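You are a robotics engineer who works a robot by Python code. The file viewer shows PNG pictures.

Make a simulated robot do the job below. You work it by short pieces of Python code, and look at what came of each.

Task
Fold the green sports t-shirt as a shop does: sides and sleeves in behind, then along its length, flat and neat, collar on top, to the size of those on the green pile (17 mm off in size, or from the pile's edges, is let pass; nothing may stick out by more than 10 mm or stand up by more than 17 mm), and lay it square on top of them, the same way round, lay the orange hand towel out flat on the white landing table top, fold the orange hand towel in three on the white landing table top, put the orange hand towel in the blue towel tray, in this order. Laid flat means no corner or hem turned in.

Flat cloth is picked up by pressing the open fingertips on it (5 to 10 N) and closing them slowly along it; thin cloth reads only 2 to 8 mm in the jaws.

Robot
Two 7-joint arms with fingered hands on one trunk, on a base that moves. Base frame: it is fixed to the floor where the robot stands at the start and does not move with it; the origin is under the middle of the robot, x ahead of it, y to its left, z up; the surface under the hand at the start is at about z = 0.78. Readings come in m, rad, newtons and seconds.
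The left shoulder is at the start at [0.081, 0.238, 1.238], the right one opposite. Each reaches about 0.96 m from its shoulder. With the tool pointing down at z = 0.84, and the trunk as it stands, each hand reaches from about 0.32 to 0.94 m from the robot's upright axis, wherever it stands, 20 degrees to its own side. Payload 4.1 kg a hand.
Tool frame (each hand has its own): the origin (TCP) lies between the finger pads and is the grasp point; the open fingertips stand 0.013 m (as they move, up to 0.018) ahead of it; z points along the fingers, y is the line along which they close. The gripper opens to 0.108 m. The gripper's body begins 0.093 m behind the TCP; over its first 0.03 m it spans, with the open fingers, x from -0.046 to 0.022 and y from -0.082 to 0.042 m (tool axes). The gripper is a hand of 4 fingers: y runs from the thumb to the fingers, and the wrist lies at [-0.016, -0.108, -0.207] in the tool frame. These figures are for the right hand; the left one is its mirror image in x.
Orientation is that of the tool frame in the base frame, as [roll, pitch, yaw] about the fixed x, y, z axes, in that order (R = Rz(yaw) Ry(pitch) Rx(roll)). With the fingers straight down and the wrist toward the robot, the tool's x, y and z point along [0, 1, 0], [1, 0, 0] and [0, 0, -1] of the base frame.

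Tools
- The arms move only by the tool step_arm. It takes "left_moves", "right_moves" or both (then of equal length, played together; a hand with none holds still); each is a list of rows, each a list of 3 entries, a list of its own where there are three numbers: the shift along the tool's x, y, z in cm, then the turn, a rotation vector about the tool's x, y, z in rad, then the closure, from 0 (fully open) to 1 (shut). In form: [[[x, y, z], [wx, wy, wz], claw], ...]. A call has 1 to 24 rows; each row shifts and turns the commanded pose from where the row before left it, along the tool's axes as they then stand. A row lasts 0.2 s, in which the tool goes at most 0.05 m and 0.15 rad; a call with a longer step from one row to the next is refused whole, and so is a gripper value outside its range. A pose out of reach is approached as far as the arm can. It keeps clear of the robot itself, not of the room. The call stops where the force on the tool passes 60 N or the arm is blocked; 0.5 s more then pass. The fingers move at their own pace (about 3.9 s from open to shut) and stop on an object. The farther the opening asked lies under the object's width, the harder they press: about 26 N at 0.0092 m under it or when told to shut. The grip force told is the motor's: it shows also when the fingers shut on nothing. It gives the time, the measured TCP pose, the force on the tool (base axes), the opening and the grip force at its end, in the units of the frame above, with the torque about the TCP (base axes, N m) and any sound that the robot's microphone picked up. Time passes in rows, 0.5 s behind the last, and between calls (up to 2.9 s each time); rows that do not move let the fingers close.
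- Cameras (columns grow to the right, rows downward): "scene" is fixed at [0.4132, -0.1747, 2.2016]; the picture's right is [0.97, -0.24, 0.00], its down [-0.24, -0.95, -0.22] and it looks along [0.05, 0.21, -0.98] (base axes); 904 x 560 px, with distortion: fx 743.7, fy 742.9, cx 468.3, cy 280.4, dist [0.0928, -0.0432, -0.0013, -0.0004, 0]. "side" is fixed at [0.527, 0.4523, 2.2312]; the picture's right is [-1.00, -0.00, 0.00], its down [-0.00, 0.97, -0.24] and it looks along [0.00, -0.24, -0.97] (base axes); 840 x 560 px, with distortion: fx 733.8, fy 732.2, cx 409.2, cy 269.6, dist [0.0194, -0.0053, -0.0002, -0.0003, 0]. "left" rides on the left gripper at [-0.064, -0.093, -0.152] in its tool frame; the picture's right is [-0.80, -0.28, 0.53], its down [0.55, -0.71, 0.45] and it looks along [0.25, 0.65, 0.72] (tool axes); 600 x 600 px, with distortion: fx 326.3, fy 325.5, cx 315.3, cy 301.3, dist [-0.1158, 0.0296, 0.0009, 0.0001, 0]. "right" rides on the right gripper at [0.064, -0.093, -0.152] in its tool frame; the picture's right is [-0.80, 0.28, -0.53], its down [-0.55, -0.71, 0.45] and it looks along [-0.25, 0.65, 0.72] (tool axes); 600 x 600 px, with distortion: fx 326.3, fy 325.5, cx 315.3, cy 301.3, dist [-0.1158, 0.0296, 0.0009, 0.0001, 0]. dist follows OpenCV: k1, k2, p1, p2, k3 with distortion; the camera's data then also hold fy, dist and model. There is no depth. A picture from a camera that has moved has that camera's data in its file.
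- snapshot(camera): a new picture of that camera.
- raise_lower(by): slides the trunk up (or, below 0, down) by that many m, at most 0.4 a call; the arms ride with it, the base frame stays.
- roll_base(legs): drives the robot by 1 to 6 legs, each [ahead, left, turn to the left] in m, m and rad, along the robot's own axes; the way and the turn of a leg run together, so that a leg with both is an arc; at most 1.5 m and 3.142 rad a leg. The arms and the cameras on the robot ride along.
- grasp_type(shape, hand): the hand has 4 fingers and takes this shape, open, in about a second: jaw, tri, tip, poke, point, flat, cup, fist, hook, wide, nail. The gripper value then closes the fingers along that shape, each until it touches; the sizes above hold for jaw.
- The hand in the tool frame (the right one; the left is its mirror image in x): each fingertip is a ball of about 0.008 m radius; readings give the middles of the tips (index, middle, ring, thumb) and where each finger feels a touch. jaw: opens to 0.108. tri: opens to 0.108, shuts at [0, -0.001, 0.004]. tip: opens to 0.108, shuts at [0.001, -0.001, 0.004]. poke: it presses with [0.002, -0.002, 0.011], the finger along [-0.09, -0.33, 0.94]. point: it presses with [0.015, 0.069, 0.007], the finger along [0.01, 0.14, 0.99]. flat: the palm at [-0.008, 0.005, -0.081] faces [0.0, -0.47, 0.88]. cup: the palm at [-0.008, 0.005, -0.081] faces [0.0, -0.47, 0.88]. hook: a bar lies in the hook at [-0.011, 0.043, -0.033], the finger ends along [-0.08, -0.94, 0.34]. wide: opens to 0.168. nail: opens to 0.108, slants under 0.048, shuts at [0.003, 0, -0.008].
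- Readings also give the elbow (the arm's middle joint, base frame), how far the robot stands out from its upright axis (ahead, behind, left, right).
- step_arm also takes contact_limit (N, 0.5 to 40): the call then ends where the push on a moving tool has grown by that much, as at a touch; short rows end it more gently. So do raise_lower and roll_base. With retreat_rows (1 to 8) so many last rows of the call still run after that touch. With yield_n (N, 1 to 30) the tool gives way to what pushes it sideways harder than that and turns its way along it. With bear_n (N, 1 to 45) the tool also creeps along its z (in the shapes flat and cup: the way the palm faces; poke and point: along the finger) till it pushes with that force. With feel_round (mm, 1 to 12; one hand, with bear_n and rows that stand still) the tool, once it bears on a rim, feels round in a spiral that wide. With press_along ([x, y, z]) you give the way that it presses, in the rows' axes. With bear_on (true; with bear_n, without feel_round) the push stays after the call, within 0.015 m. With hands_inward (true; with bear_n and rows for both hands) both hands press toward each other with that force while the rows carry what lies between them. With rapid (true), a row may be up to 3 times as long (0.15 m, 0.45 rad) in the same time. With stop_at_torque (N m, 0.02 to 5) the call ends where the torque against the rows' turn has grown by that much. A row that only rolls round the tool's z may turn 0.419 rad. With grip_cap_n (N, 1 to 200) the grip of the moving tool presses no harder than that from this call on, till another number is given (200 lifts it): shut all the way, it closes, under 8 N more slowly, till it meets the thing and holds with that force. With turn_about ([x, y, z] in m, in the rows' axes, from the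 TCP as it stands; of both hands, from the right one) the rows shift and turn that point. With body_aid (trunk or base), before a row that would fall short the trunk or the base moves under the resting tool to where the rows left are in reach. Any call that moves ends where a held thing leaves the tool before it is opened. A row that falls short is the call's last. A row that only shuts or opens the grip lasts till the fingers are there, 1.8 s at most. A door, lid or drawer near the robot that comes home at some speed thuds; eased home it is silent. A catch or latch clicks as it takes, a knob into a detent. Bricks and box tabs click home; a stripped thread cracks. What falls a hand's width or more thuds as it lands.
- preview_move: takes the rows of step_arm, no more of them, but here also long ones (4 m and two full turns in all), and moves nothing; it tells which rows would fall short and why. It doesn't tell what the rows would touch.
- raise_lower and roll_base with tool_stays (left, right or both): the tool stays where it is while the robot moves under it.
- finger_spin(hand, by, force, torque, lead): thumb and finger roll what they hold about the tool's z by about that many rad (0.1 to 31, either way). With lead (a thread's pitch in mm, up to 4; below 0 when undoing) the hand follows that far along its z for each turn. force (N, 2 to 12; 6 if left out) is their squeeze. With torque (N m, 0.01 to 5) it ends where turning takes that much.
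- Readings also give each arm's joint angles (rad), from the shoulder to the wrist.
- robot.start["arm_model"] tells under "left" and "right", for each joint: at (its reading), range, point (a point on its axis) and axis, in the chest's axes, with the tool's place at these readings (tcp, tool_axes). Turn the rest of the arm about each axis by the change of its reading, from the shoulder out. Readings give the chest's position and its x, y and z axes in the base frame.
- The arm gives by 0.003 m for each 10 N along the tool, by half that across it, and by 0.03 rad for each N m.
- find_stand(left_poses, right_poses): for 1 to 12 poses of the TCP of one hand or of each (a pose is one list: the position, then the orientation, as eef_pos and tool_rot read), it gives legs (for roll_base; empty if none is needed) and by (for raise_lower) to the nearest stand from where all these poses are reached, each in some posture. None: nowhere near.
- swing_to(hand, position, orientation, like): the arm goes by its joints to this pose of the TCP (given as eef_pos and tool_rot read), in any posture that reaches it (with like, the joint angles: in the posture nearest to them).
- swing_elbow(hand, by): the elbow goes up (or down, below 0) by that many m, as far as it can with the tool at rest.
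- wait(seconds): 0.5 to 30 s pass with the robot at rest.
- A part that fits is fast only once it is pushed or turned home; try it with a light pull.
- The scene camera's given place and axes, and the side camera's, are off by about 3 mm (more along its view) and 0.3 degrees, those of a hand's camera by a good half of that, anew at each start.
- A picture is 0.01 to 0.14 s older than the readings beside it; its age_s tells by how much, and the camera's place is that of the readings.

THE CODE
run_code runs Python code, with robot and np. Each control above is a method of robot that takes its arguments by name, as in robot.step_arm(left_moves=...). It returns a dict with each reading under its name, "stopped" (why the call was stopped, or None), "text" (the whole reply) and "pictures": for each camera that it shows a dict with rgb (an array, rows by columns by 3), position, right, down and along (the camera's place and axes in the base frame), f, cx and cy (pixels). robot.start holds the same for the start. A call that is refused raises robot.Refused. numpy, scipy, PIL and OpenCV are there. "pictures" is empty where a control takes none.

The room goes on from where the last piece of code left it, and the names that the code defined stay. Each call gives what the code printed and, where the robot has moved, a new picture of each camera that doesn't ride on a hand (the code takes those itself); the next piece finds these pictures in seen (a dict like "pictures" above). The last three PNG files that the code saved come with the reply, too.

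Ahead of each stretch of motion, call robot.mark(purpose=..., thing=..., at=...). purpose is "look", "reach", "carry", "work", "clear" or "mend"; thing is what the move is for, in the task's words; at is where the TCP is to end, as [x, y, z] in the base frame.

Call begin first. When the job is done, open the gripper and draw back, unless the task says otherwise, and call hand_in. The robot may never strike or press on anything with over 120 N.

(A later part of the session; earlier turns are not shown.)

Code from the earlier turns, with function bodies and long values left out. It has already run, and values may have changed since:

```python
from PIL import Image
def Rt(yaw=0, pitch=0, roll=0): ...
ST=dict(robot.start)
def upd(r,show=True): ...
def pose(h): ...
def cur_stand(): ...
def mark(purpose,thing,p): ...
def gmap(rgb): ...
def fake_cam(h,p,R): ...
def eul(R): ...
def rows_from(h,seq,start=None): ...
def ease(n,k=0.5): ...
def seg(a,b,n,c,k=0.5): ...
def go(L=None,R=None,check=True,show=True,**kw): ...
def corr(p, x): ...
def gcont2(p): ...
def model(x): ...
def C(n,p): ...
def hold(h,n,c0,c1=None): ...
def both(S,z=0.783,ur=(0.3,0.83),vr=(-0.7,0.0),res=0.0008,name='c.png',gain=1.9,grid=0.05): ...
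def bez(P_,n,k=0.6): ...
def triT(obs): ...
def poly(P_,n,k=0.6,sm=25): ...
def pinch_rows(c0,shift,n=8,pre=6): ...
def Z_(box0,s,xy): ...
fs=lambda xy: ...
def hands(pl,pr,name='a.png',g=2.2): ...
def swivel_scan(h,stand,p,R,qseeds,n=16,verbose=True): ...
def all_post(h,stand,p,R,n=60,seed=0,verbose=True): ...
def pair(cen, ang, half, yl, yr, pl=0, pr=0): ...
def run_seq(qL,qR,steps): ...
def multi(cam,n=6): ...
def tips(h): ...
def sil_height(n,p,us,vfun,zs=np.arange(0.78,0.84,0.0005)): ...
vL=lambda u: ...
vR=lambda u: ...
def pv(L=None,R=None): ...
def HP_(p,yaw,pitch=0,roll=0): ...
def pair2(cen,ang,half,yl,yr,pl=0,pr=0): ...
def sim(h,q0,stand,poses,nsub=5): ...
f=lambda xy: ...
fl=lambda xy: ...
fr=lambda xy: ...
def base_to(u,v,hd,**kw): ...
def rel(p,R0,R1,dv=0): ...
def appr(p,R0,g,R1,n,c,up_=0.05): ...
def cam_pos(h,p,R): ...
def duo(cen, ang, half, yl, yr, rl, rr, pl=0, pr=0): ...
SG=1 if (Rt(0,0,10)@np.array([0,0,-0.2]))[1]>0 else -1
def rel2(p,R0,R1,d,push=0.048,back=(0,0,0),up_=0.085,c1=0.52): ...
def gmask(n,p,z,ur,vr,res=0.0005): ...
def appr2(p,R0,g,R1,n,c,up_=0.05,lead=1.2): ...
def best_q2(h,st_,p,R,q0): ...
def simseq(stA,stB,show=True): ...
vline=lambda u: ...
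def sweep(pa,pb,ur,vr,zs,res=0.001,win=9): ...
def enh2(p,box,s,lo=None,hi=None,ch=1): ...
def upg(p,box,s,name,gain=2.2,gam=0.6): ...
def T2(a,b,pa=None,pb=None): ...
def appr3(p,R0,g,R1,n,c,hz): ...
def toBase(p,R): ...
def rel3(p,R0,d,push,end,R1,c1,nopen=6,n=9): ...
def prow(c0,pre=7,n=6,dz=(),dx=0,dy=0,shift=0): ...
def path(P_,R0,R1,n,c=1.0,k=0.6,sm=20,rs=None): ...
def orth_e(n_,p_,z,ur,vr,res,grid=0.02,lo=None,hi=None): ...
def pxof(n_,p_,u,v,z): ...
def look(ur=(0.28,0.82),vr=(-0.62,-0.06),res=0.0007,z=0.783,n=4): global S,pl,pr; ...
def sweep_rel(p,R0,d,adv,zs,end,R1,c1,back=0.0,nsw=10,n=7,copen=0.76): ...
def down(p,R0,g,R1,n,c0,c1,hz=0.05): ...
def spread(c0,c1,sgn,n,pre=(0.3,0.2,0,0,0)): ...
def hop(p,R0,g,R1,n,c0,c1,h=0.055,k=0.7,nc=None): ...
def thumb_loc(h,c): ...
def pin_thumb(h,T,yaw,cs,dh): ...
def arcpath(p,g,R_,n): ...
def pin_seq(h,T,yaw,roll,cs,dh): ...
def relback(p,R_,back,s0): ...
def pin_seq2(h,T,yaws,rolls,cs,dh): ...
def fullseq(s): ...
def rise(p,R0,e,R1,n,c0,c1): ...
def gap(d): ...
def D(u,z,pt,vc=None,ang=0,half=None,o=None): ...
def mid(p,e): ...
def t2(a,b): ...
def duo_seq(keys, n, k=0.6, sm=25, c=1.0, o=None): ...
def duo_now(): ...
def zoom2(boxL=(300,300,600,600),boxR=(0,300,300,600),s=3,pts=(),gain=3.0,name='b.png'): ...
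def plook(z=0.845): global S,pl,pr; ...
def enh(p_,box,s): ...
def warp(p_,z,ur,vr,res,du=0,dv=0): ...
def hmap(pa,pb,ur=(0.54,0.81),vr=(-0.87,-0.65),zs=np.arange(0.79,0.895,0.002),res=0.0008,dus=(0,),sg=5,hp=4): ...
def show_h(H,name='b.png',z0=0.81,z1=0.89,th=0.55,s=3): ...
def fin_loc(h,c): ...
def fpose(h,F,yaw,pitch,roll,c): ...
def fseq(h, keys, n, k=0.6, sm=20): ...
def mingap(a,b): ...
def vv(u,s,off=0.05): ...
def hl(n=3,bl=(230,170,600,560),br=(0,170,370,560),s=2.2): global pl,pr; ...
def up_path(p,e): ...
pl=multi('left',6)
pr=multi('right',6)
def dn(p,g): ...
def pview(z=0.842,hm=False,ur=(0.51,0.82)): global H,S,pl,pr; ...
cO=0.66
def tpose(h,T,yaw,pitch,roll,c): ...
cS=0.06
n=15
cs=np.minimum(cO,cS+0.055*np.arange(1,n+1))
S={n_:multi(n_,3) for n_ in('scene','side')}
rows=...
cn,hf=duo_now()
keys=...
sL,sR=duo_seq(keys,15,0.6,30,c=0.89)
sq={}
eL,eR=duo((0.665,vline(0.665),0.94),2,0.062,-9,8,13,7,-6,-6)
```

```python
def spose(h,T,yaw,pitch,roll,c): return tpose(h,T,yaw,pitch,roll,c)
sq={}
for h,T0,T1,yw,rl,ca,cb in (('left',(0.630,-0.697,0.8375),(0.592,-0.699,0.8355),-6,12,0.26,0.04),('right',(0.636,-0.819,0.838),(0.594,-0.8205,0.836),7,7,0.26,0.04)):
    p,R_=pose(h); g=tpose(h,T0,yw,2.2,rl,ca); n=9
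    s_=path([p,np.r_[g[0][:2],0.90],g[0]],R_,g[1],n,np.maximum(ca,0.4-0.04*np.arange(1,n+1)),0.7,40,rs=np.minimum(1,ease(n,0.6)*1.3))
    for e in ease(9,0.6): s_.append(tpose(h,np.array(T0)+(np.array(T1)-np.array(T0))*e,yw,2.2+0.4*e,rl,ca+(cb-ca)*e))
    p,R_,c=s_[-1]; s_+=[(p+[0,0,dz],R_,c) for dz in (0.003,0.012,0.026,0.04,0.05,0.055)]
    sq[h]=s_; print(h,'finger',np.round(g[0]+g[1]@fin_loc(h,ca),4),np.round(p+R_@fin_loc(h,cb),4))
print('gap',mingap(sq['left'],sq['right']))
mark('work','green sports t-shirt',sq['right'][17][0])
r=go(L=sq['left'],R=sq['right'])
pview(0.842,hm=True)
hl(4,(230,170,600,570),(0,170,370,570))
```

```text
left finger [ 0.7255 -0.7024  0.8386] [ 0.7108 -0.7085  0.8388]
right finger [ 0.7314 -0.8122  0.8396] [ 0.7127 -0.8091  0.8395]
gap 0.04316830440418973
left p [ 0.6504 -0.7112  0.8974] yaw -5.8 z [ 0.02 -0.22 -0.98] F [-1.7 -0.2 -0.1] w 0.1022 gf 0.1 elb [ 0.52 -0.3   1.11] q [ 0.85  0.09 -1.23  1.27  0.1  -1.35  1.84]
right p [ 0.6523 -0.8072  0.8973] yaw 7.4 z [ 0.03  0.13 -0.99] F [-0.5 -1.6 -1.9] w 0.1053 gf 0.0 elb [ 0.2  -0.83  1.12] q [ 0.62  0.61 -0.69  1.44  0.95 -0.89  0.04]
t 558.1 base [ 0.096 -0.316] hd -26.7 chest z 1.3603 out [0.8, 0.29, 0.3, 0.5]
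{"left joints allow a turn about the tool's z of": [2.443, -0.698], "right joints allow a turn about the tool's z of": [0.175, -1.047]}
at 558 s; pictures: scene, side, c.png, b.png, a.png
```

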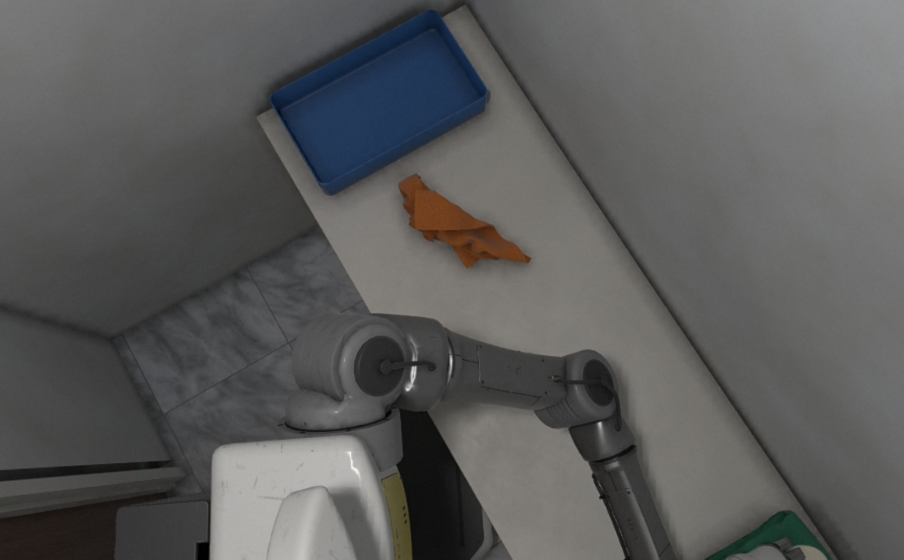

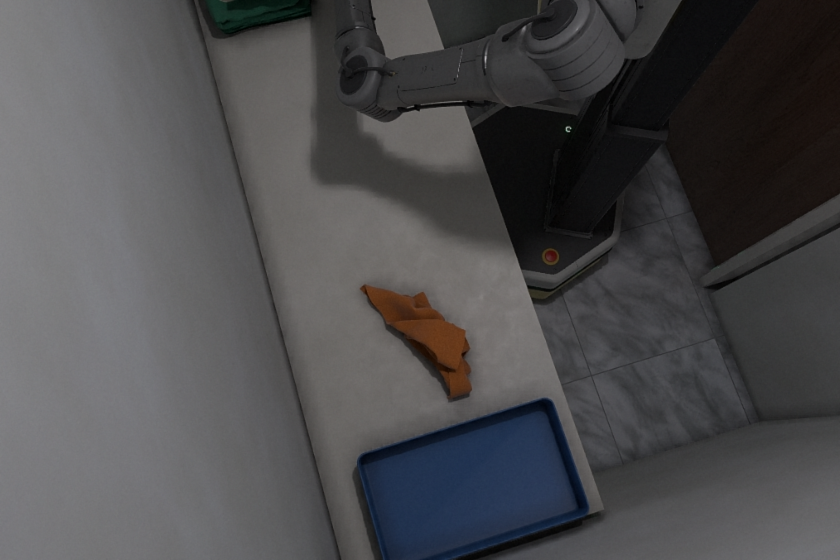

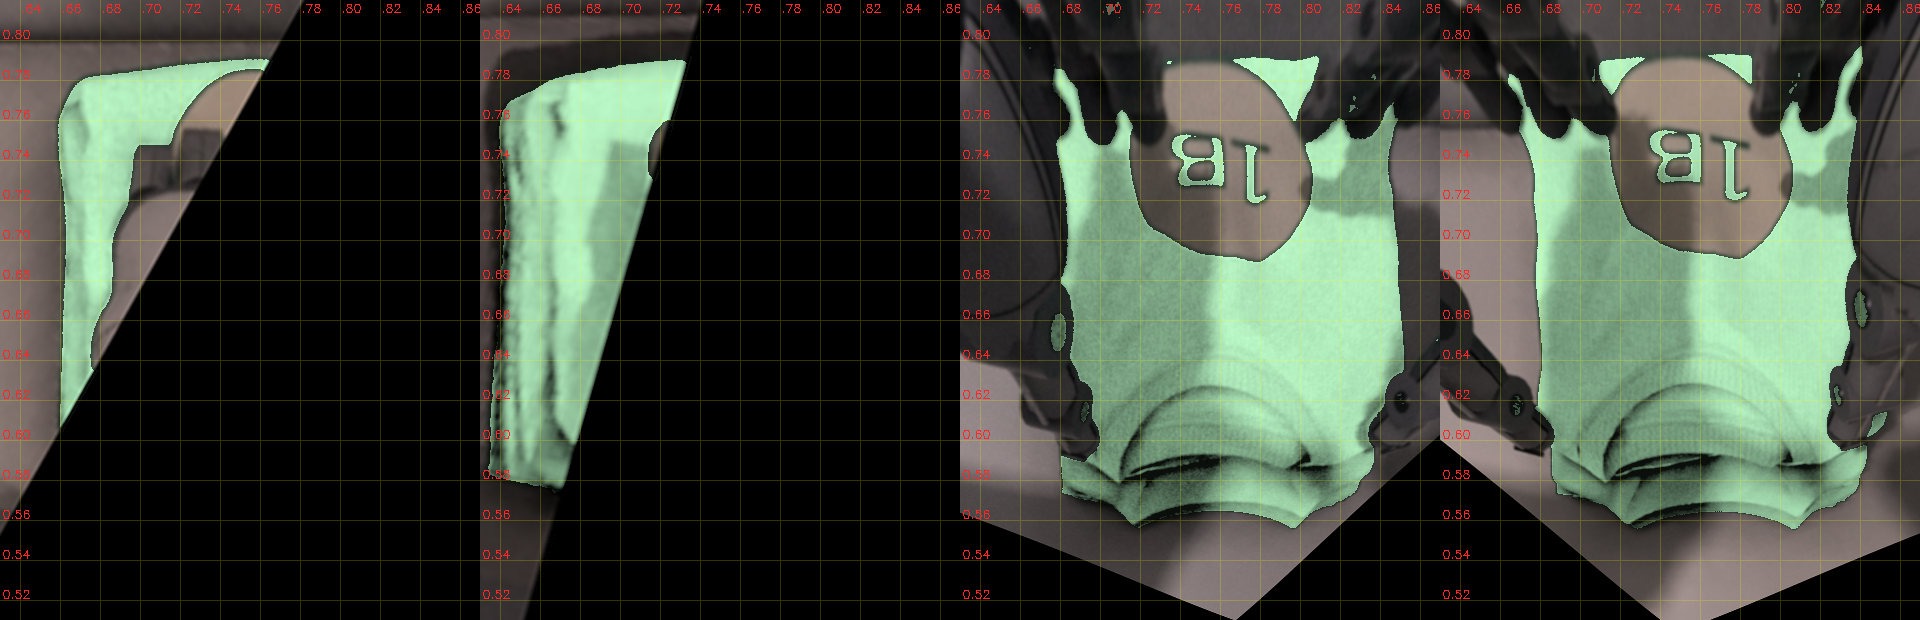

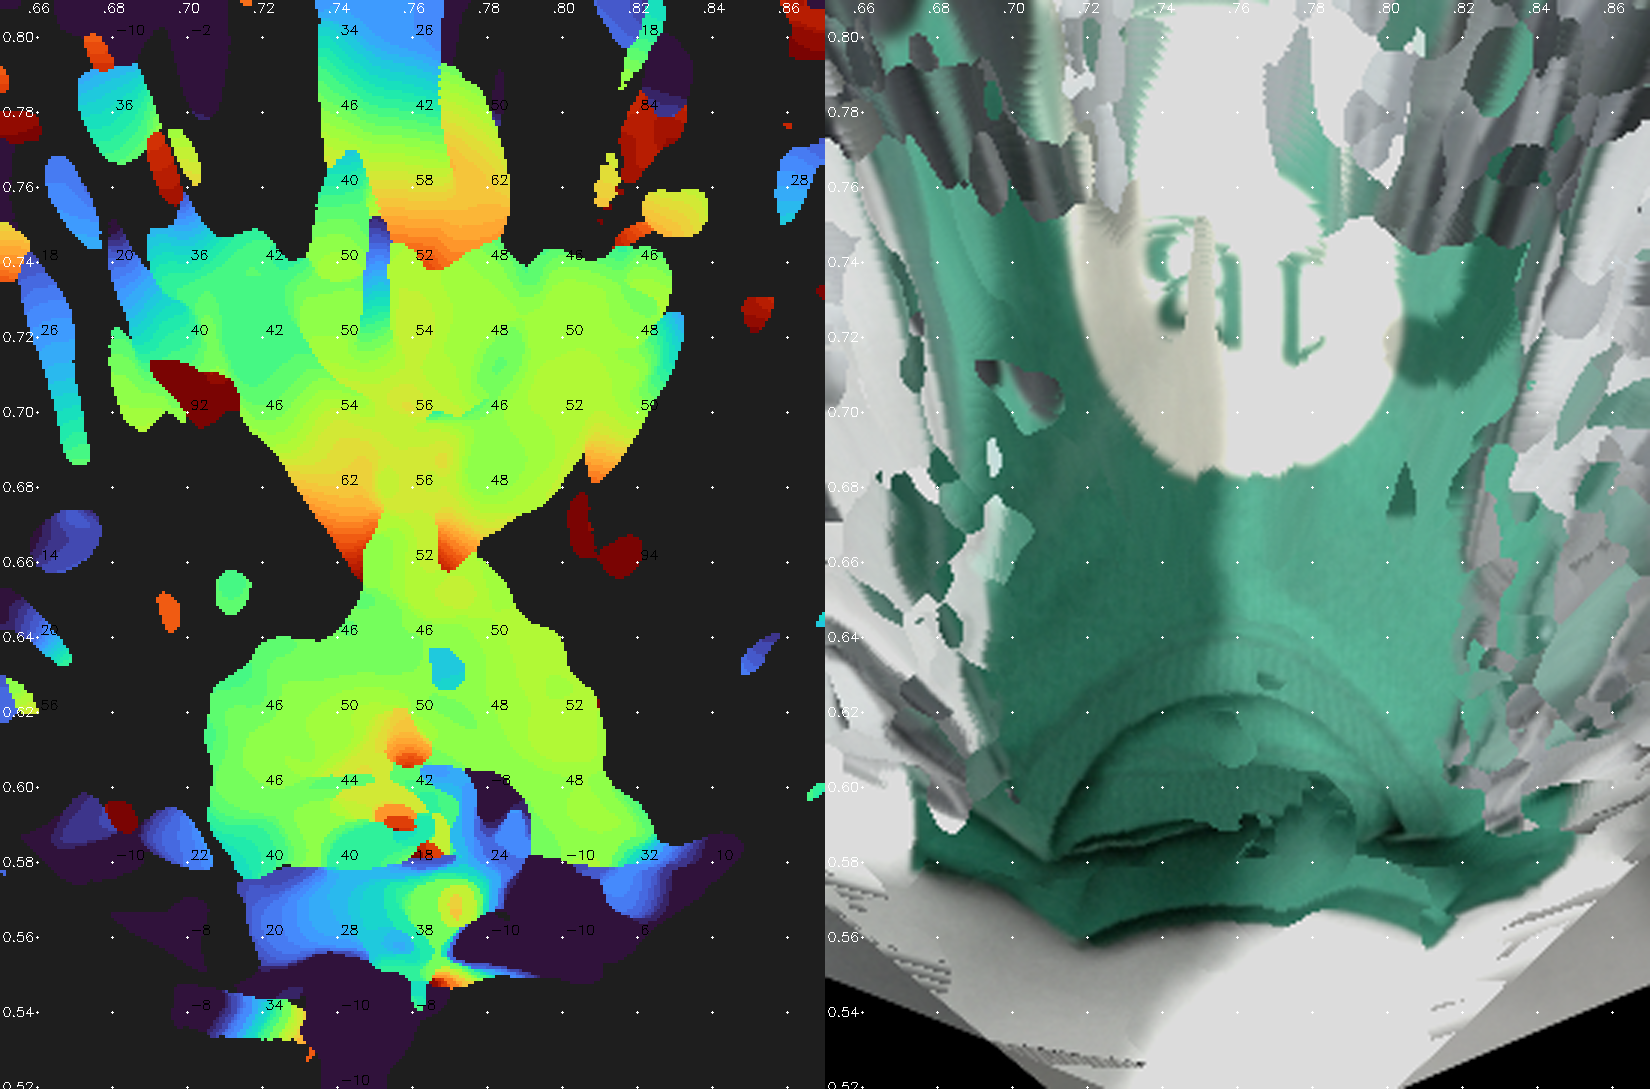

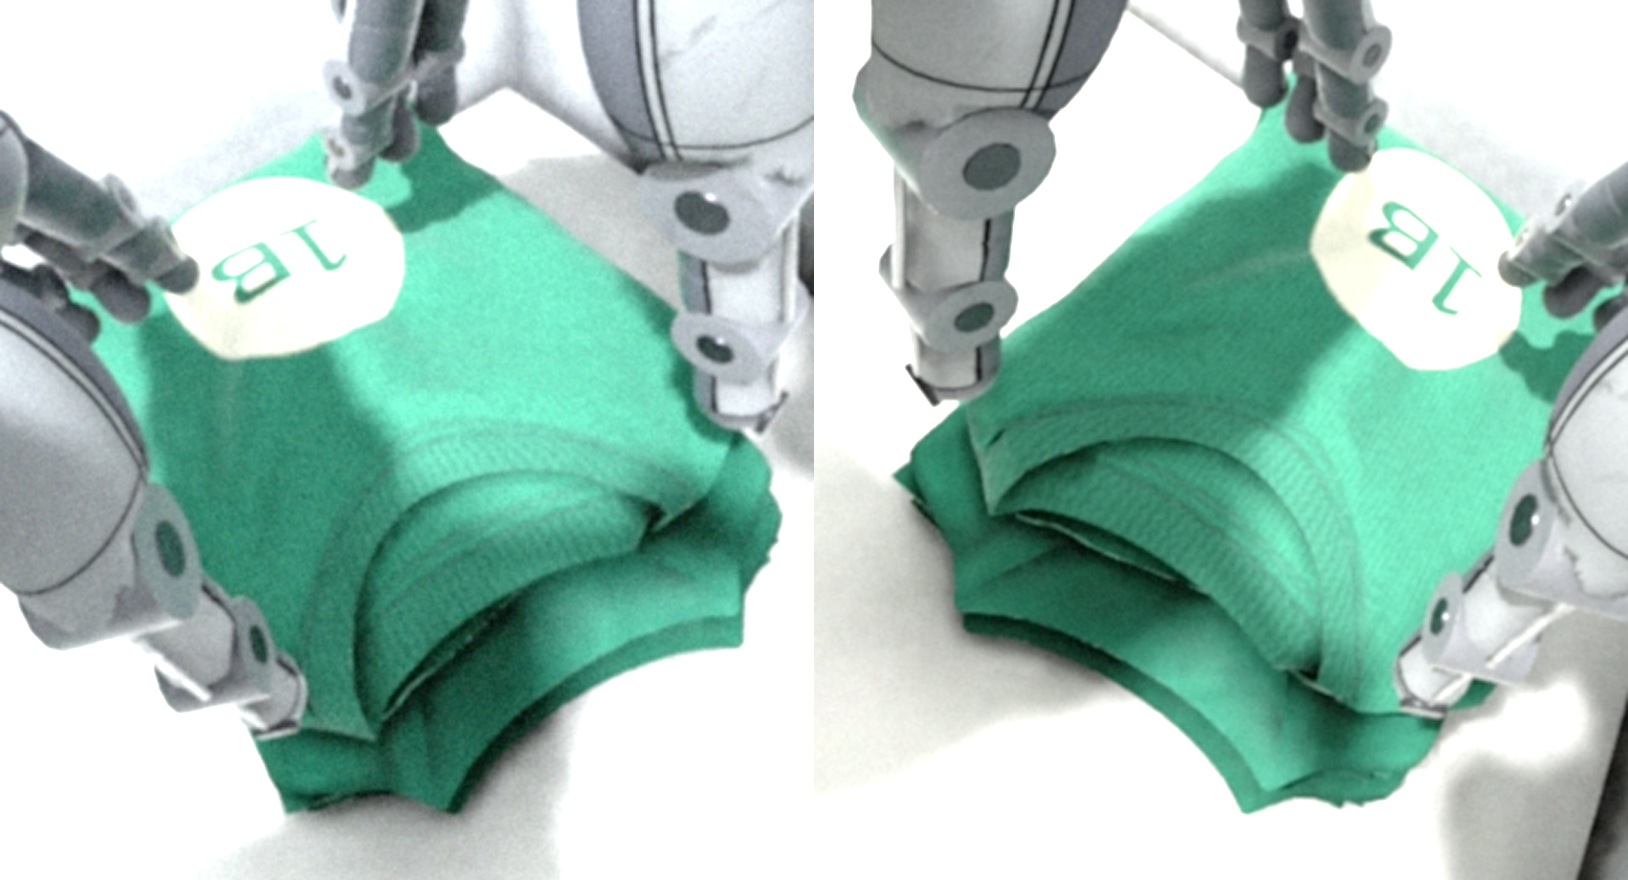

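```python
pL,RL=pose('left'); pR,RR=pose('right'); cN=0.45
F0=np.array([0.6105,-0.757,0.8345]); g=fpose('left',F0,1,0,6,cN); print(np.round(g[0],4))
eR=(np.array([0.70,-0.835,0.965]),Rt(14,-8,-SG*4))
n=12
sL=path([pL,np.r_[pL[0]-0.05,pL[1]-0.012,0.897],np.r_[g[0][:2],0.875],g[0]],RL,g[1],n,np.minimum(cN,0.04+0.053*np.arange(1,n+1)),0.7,35,rs=np.minimum(1,ease(n,0.6)*1.25))
sR=path([pR,pR+[0.015,-0.015,0.04],eR[0]],RR,eR[1],7,np.minimum(0.45,0.04+0.053*np.arange(1,8)),0.6,40); sR+=[(eR[0],eR[1],0.45)]*5
print('gap',mingap(sL,sR))
q,e,el,wr,mg=sim('right',np.array(ST['right_joint angles']),cur_stand(),[(p,R_) for p,R_,c in sR],nsub=1); print(e,np.round(el[:,1].min(),3))
assert mingap(sL,sR)>0.042 and el[:,1].min()>-0.86
mark('reach','green sports t-shirt',g[0])
r=go(L=sL,R=sR)
print(np.round(tips('left'),4))
hl(3,(150,100,550,500),(0,200,400,600),2)
```

```text
[ 0.573  -0.7672  0.8395]
gap 0.045845176266993165
7.437292124744983e-06 -0.842
left p [ 0.5728 -0.7675  0.8397] yaw 0.9 z [ 0.   -0.1  -0.99] F [-1.7 -0.8  0.4] w 0.0588 gf 0.1 elb [ 0.47 -0.41  1.16] q [ 1.07 -0.19 -1.63  0.86  0.5  -1.31  2.13]
right p [ 0.6998 -0.8346  0.9656] yaw 13.6 z [-0.15  0.04 -0.99] F [ 1.1  0.4 -1.2] w 0.0592 gf 0.1 elb [ 0.29 -0.83  1.19] q [ 0.92  0.57 -0.75  1.19  1.12 -1.13 -0.11]
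t 560.8 base [ 0.096 -0.316] hd -26.7 chest z 1.3604 out [0.85, 0.29, 0.32, 0.46]
{"left joints allow a turn about the tool's z of": [2.094, 0.0], "right joints allow a turn about the tool's z of": [2.094, -0.524]}
[[ 0.6102 -0.7762  0.8369]
 [ 0.61   -0.7575  0.8346]
 [ 0.6105 -0.7403  0.8379]
 [ 0.5347 -0.7648  0.8361]]
at 561 s; pictures: scene, side, a.png
```

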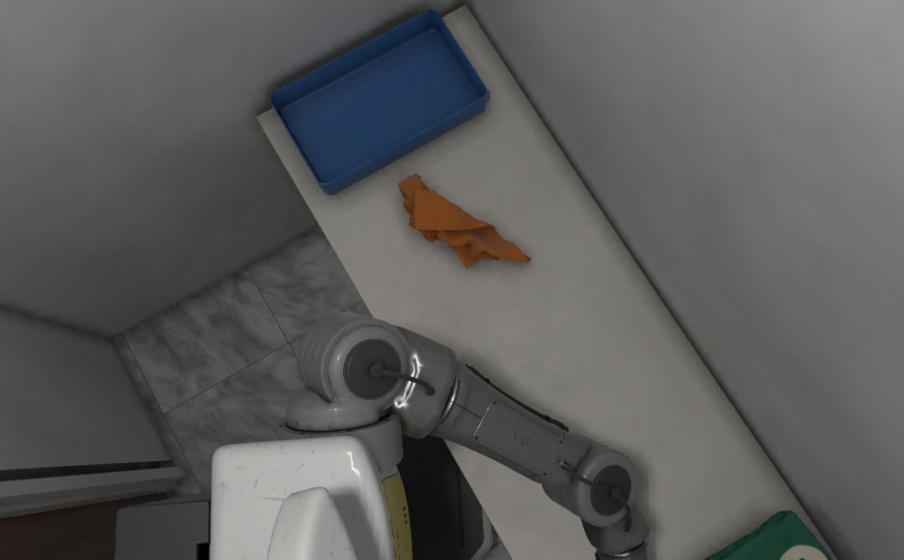

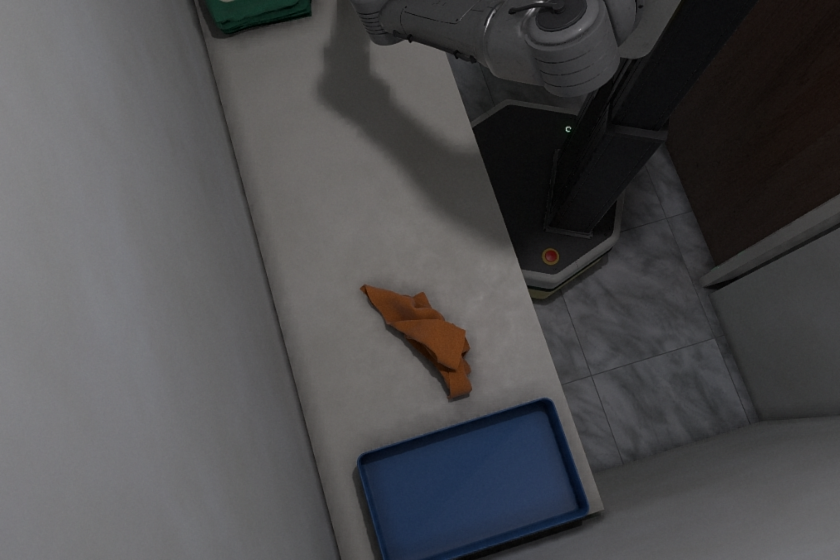

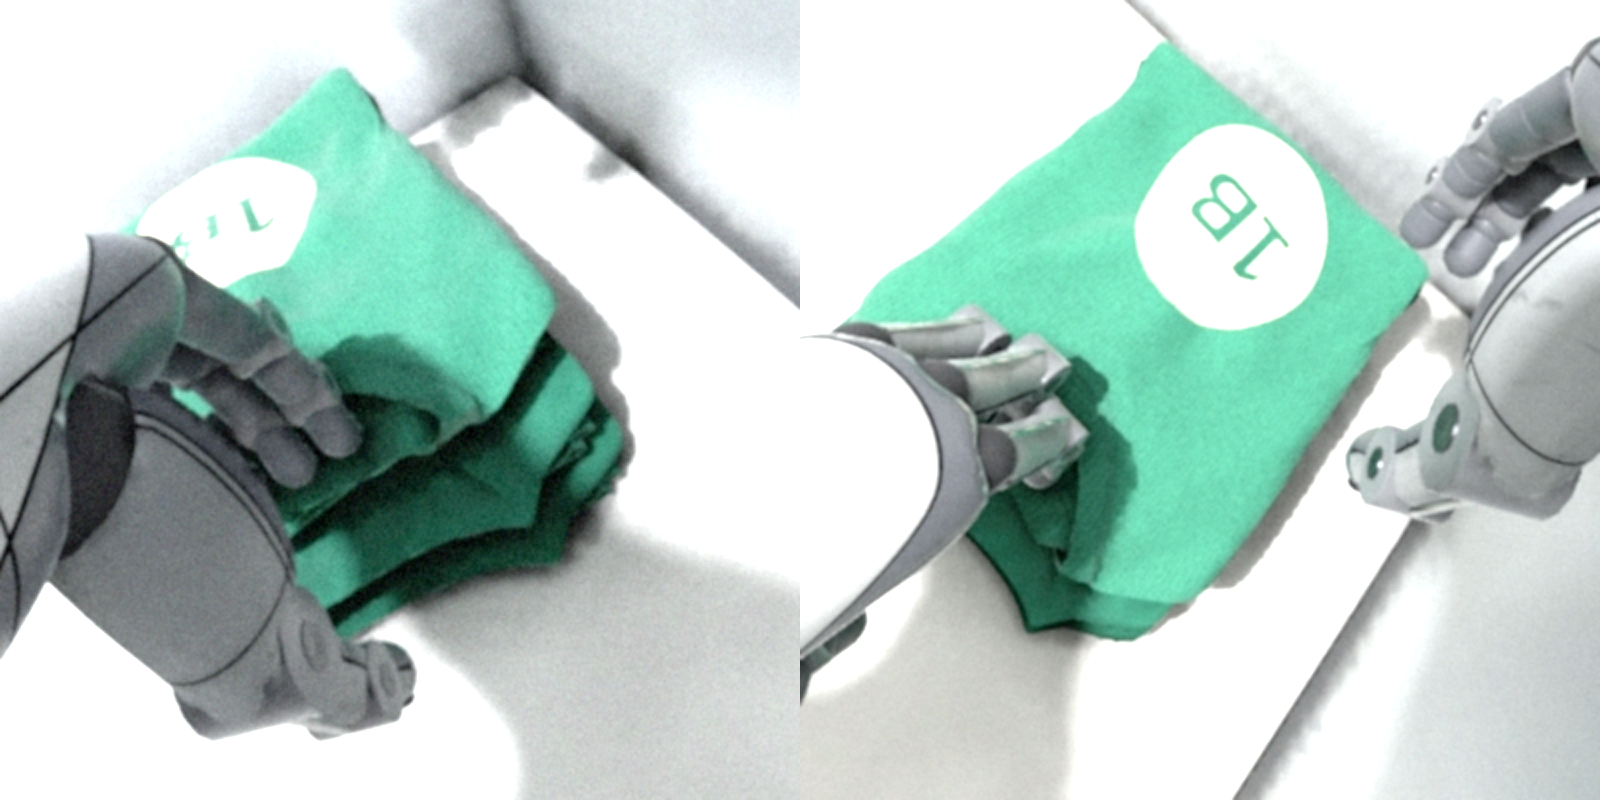

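```python
def rview(z=0.842,name='c.png'):
    global S,pl,pr
    pl=multi('left',3); pr=multi('right',3); S={n_:multi(n_,3) for n_ in('scene','side')}
    Image.fromarray(np.hstack([orth_e(n_,p_,z,(0.52,0.82),(-0.87,-0.63),0.0005,grid=0.02) for n_,p_ in(('scene',S['scene']),('side',S['side']),('left',pl),('right',pr))])).save(name)
rview(name='d.png')
mark('work','green sports t-shirt',(0.552,-0.7675,0.836))
e=np.diff(np.r_[0,ease(8,0.7)])
rows=[[[0,0,z],[0,0,0],cN] for z in (0.15,0.1,0,0)]+[[[0,-2.1*float(x),0],[0,0,0],cN] for x in e]
r=upd(robot.step_arm(left_moves=rows,bear_n=3))
print(np.round(tips('left'),4))
rview()
Image.fromarray(np.hstack([enh(pl,(150,100,550,500),2),enh(pr,(0,200,400,600),2)])).save('a.png')
```

```text
left p [ 0.5527 -0.7678  0.8372] yaw 0.8 z [ 0.01 -0.1  -1.  ] F [-0.2 -0.3  1.5] w 0.0598 gf 0.1 elb [ 0.46 -0.41  1.16] q [ 1.05 -0.21 -1.63  0.88  0.48 -1.35  2.15]
right p [ 0.7001 -0.8344  0.9658] yaw 13.6 z [-0.15  0.04 -0.99] F [ 1.   0.5 -1.2] w 0.0592 gf 0.0 elb [ 0.29 -0.83  1.19] q [ 0.92  0.57 -0.75  1.19  1.12 -1.13 -0.11]
t 565.3 base [ 0.096 -0.316] hd -26.7 chest z 1.3604 out [0.85, 0.29, 0.32, 0.46]
{"left joints allow a turn about the tool's z of": [2.269, 0.0]}
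[[ 0.5895 -0.7759  0.8345]
 [ 0.5899 -0.7578  0.8323]
 [ 0.5904 -0.7406  0.8356]
 [ 0.5146 -0.765   0.8334]]
at 565 s; pictures: scene, side, d.png, c.png, a.png
```

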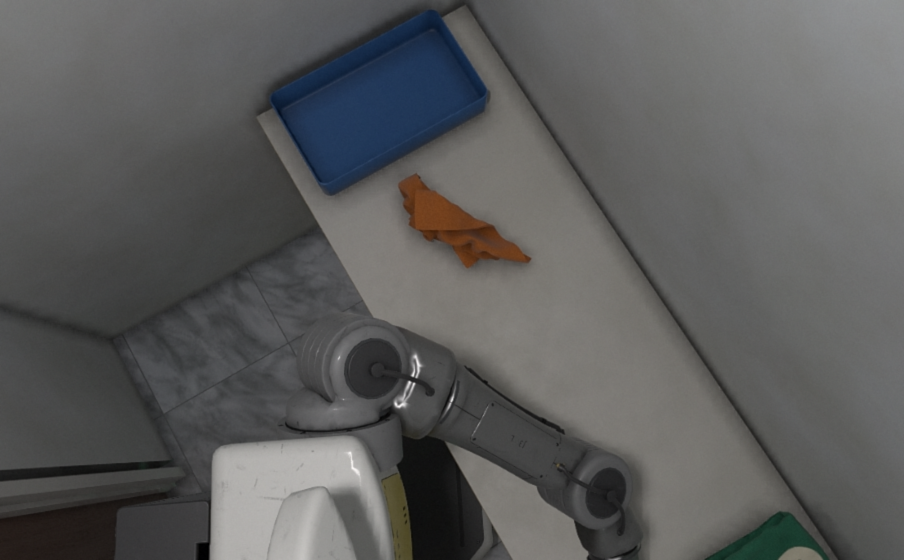

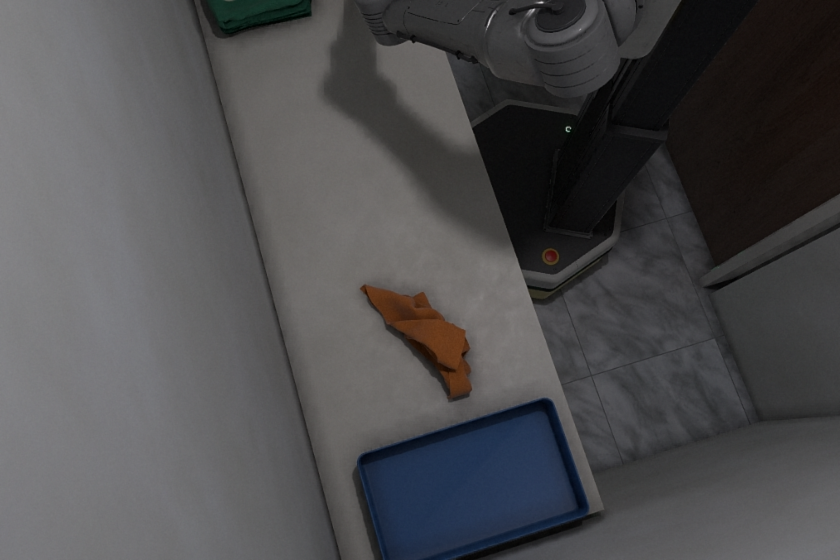

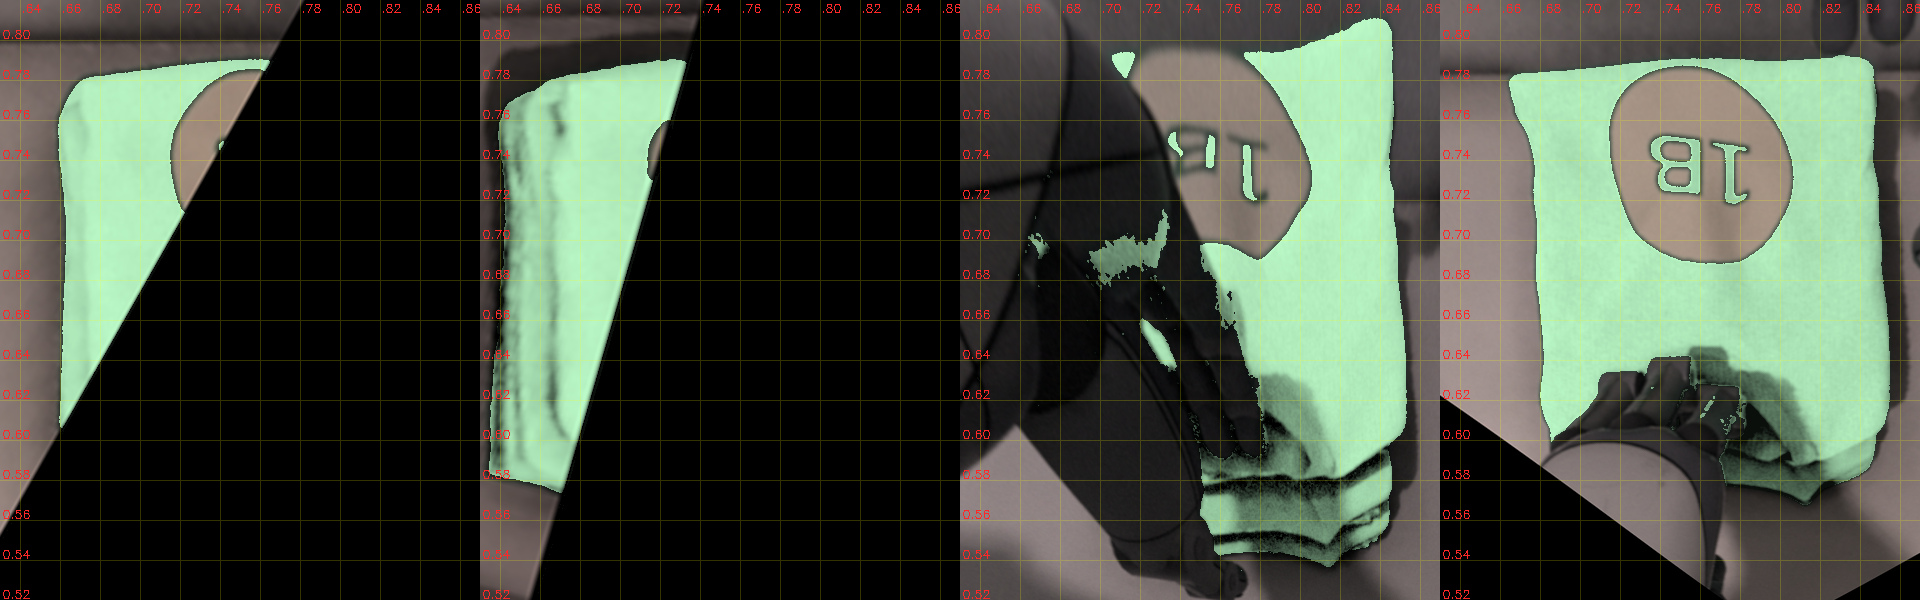

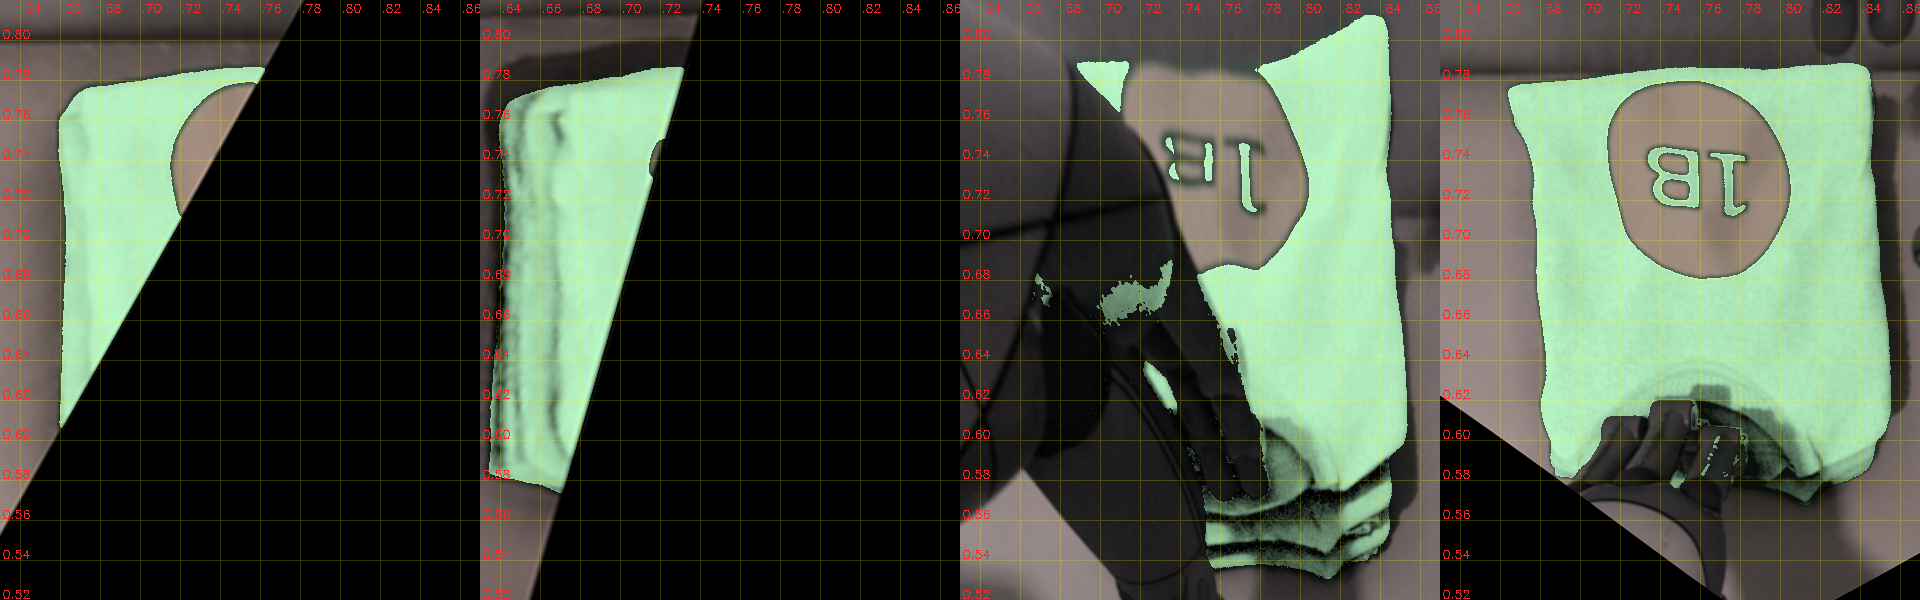

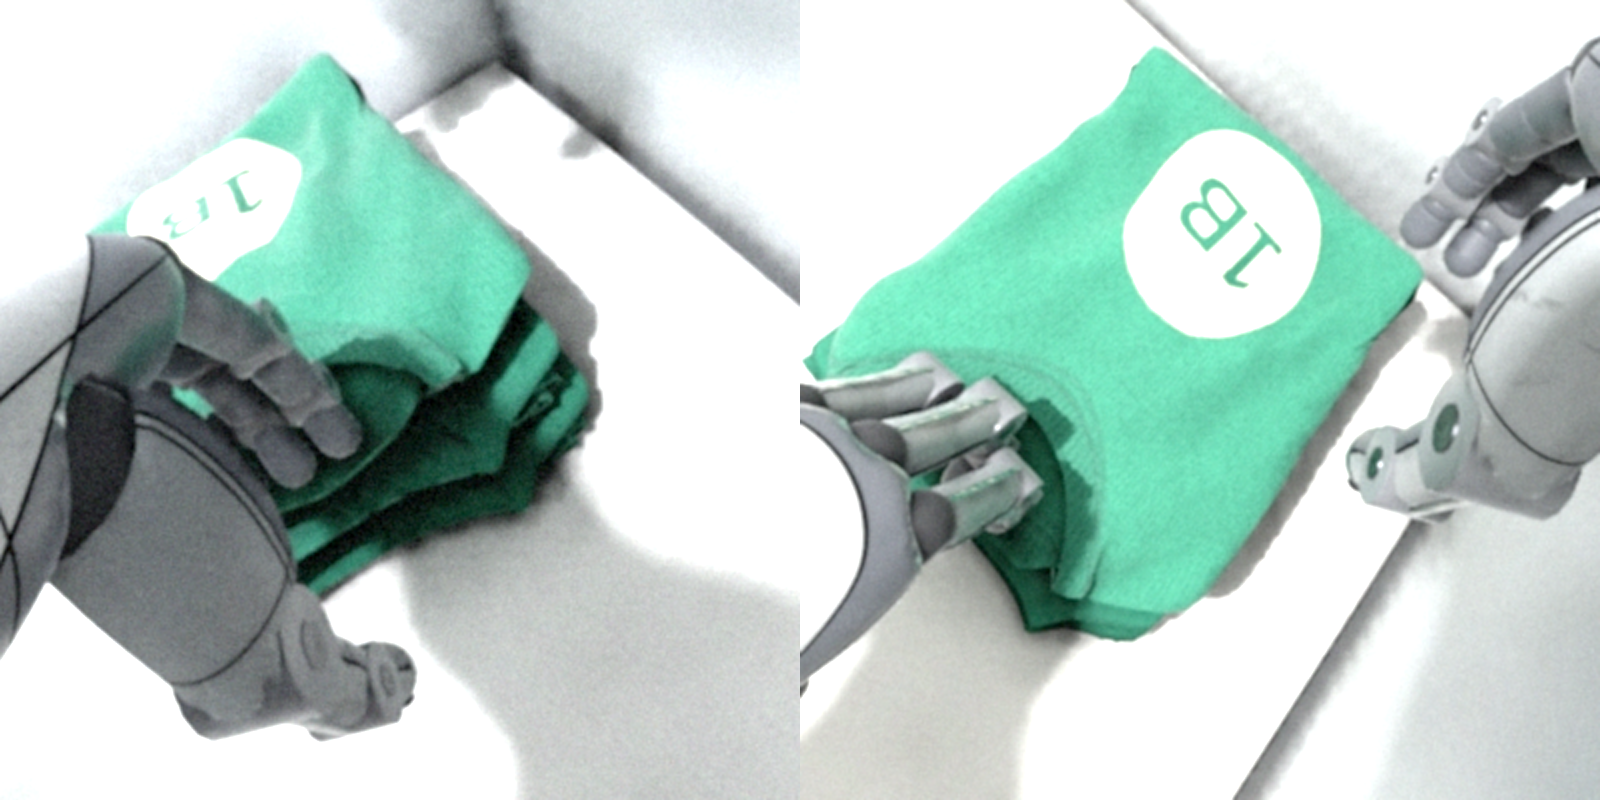

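```python
pL,RL=pose('left'); pR,RR=pose('right')
eL=(np.array([0.645,-0.685,0.95]),Rt(-8,-6,SG*12))
n=11; sL=path([pL,pL+[0,0,0.035],np.r_[pL[0]+0.01,-0.715,0.925],eL[0]],RL,eL[1],n,cN,0.7,35)
print('gap',mingap(sL,[(pR,RR)]*n))
mark('clear','green sports t-shirt',eL[0])
r=go(L=sL)
rview(0.844)
Image.fromarray(np.hstack([enh(pl,(230,170,600,570),2.2),enh(pr,(0,200,370,600),2.2)])).save('a.png')
H=hmap(pl,pr,ur=(0.53,0.81),dus=(-0.004,-0.003,-0.002)); show_h(H)
```

```text
gap 0.10901612975162986
left p [ 0.6443 -0.6845  0.9481] yaw -7.9 z [-0.14 -0.19 -0.97] F [-3.1 -0.3  1.3] w 0.0595 gf 0.1 elb [ 0.61 -0.28  1.23] q [ 1.17  0.34 -1.52  1.56  0.59 -1.31  2.07]
right p [ 0.7002 -0.8344  0.9656] yaw 13.6 z [-0.15  0.04 -0.99] F [ 0.4  0.3 -1.3] w 0.0592 gf 0.0 elb [ 0.29 -0.83  1.19] q [ 0.92  0.57 -0.75  1.19  1.12 -1.13 -0.11]
t 567.9 base [ 0.096 -0.316] hd -26.7 chest z 1.3599 out [0.85, 0.29, 0.33, 0.46]
{"left joints allow a turn about the tool's z of": [2.443, -1.396]}
du -0.0040 score 0.363
du -0.0030 score 0.341
du -0.0020 score 0.321
at 568 s; pictures: scene, side, c.png, a.png, b.png
```

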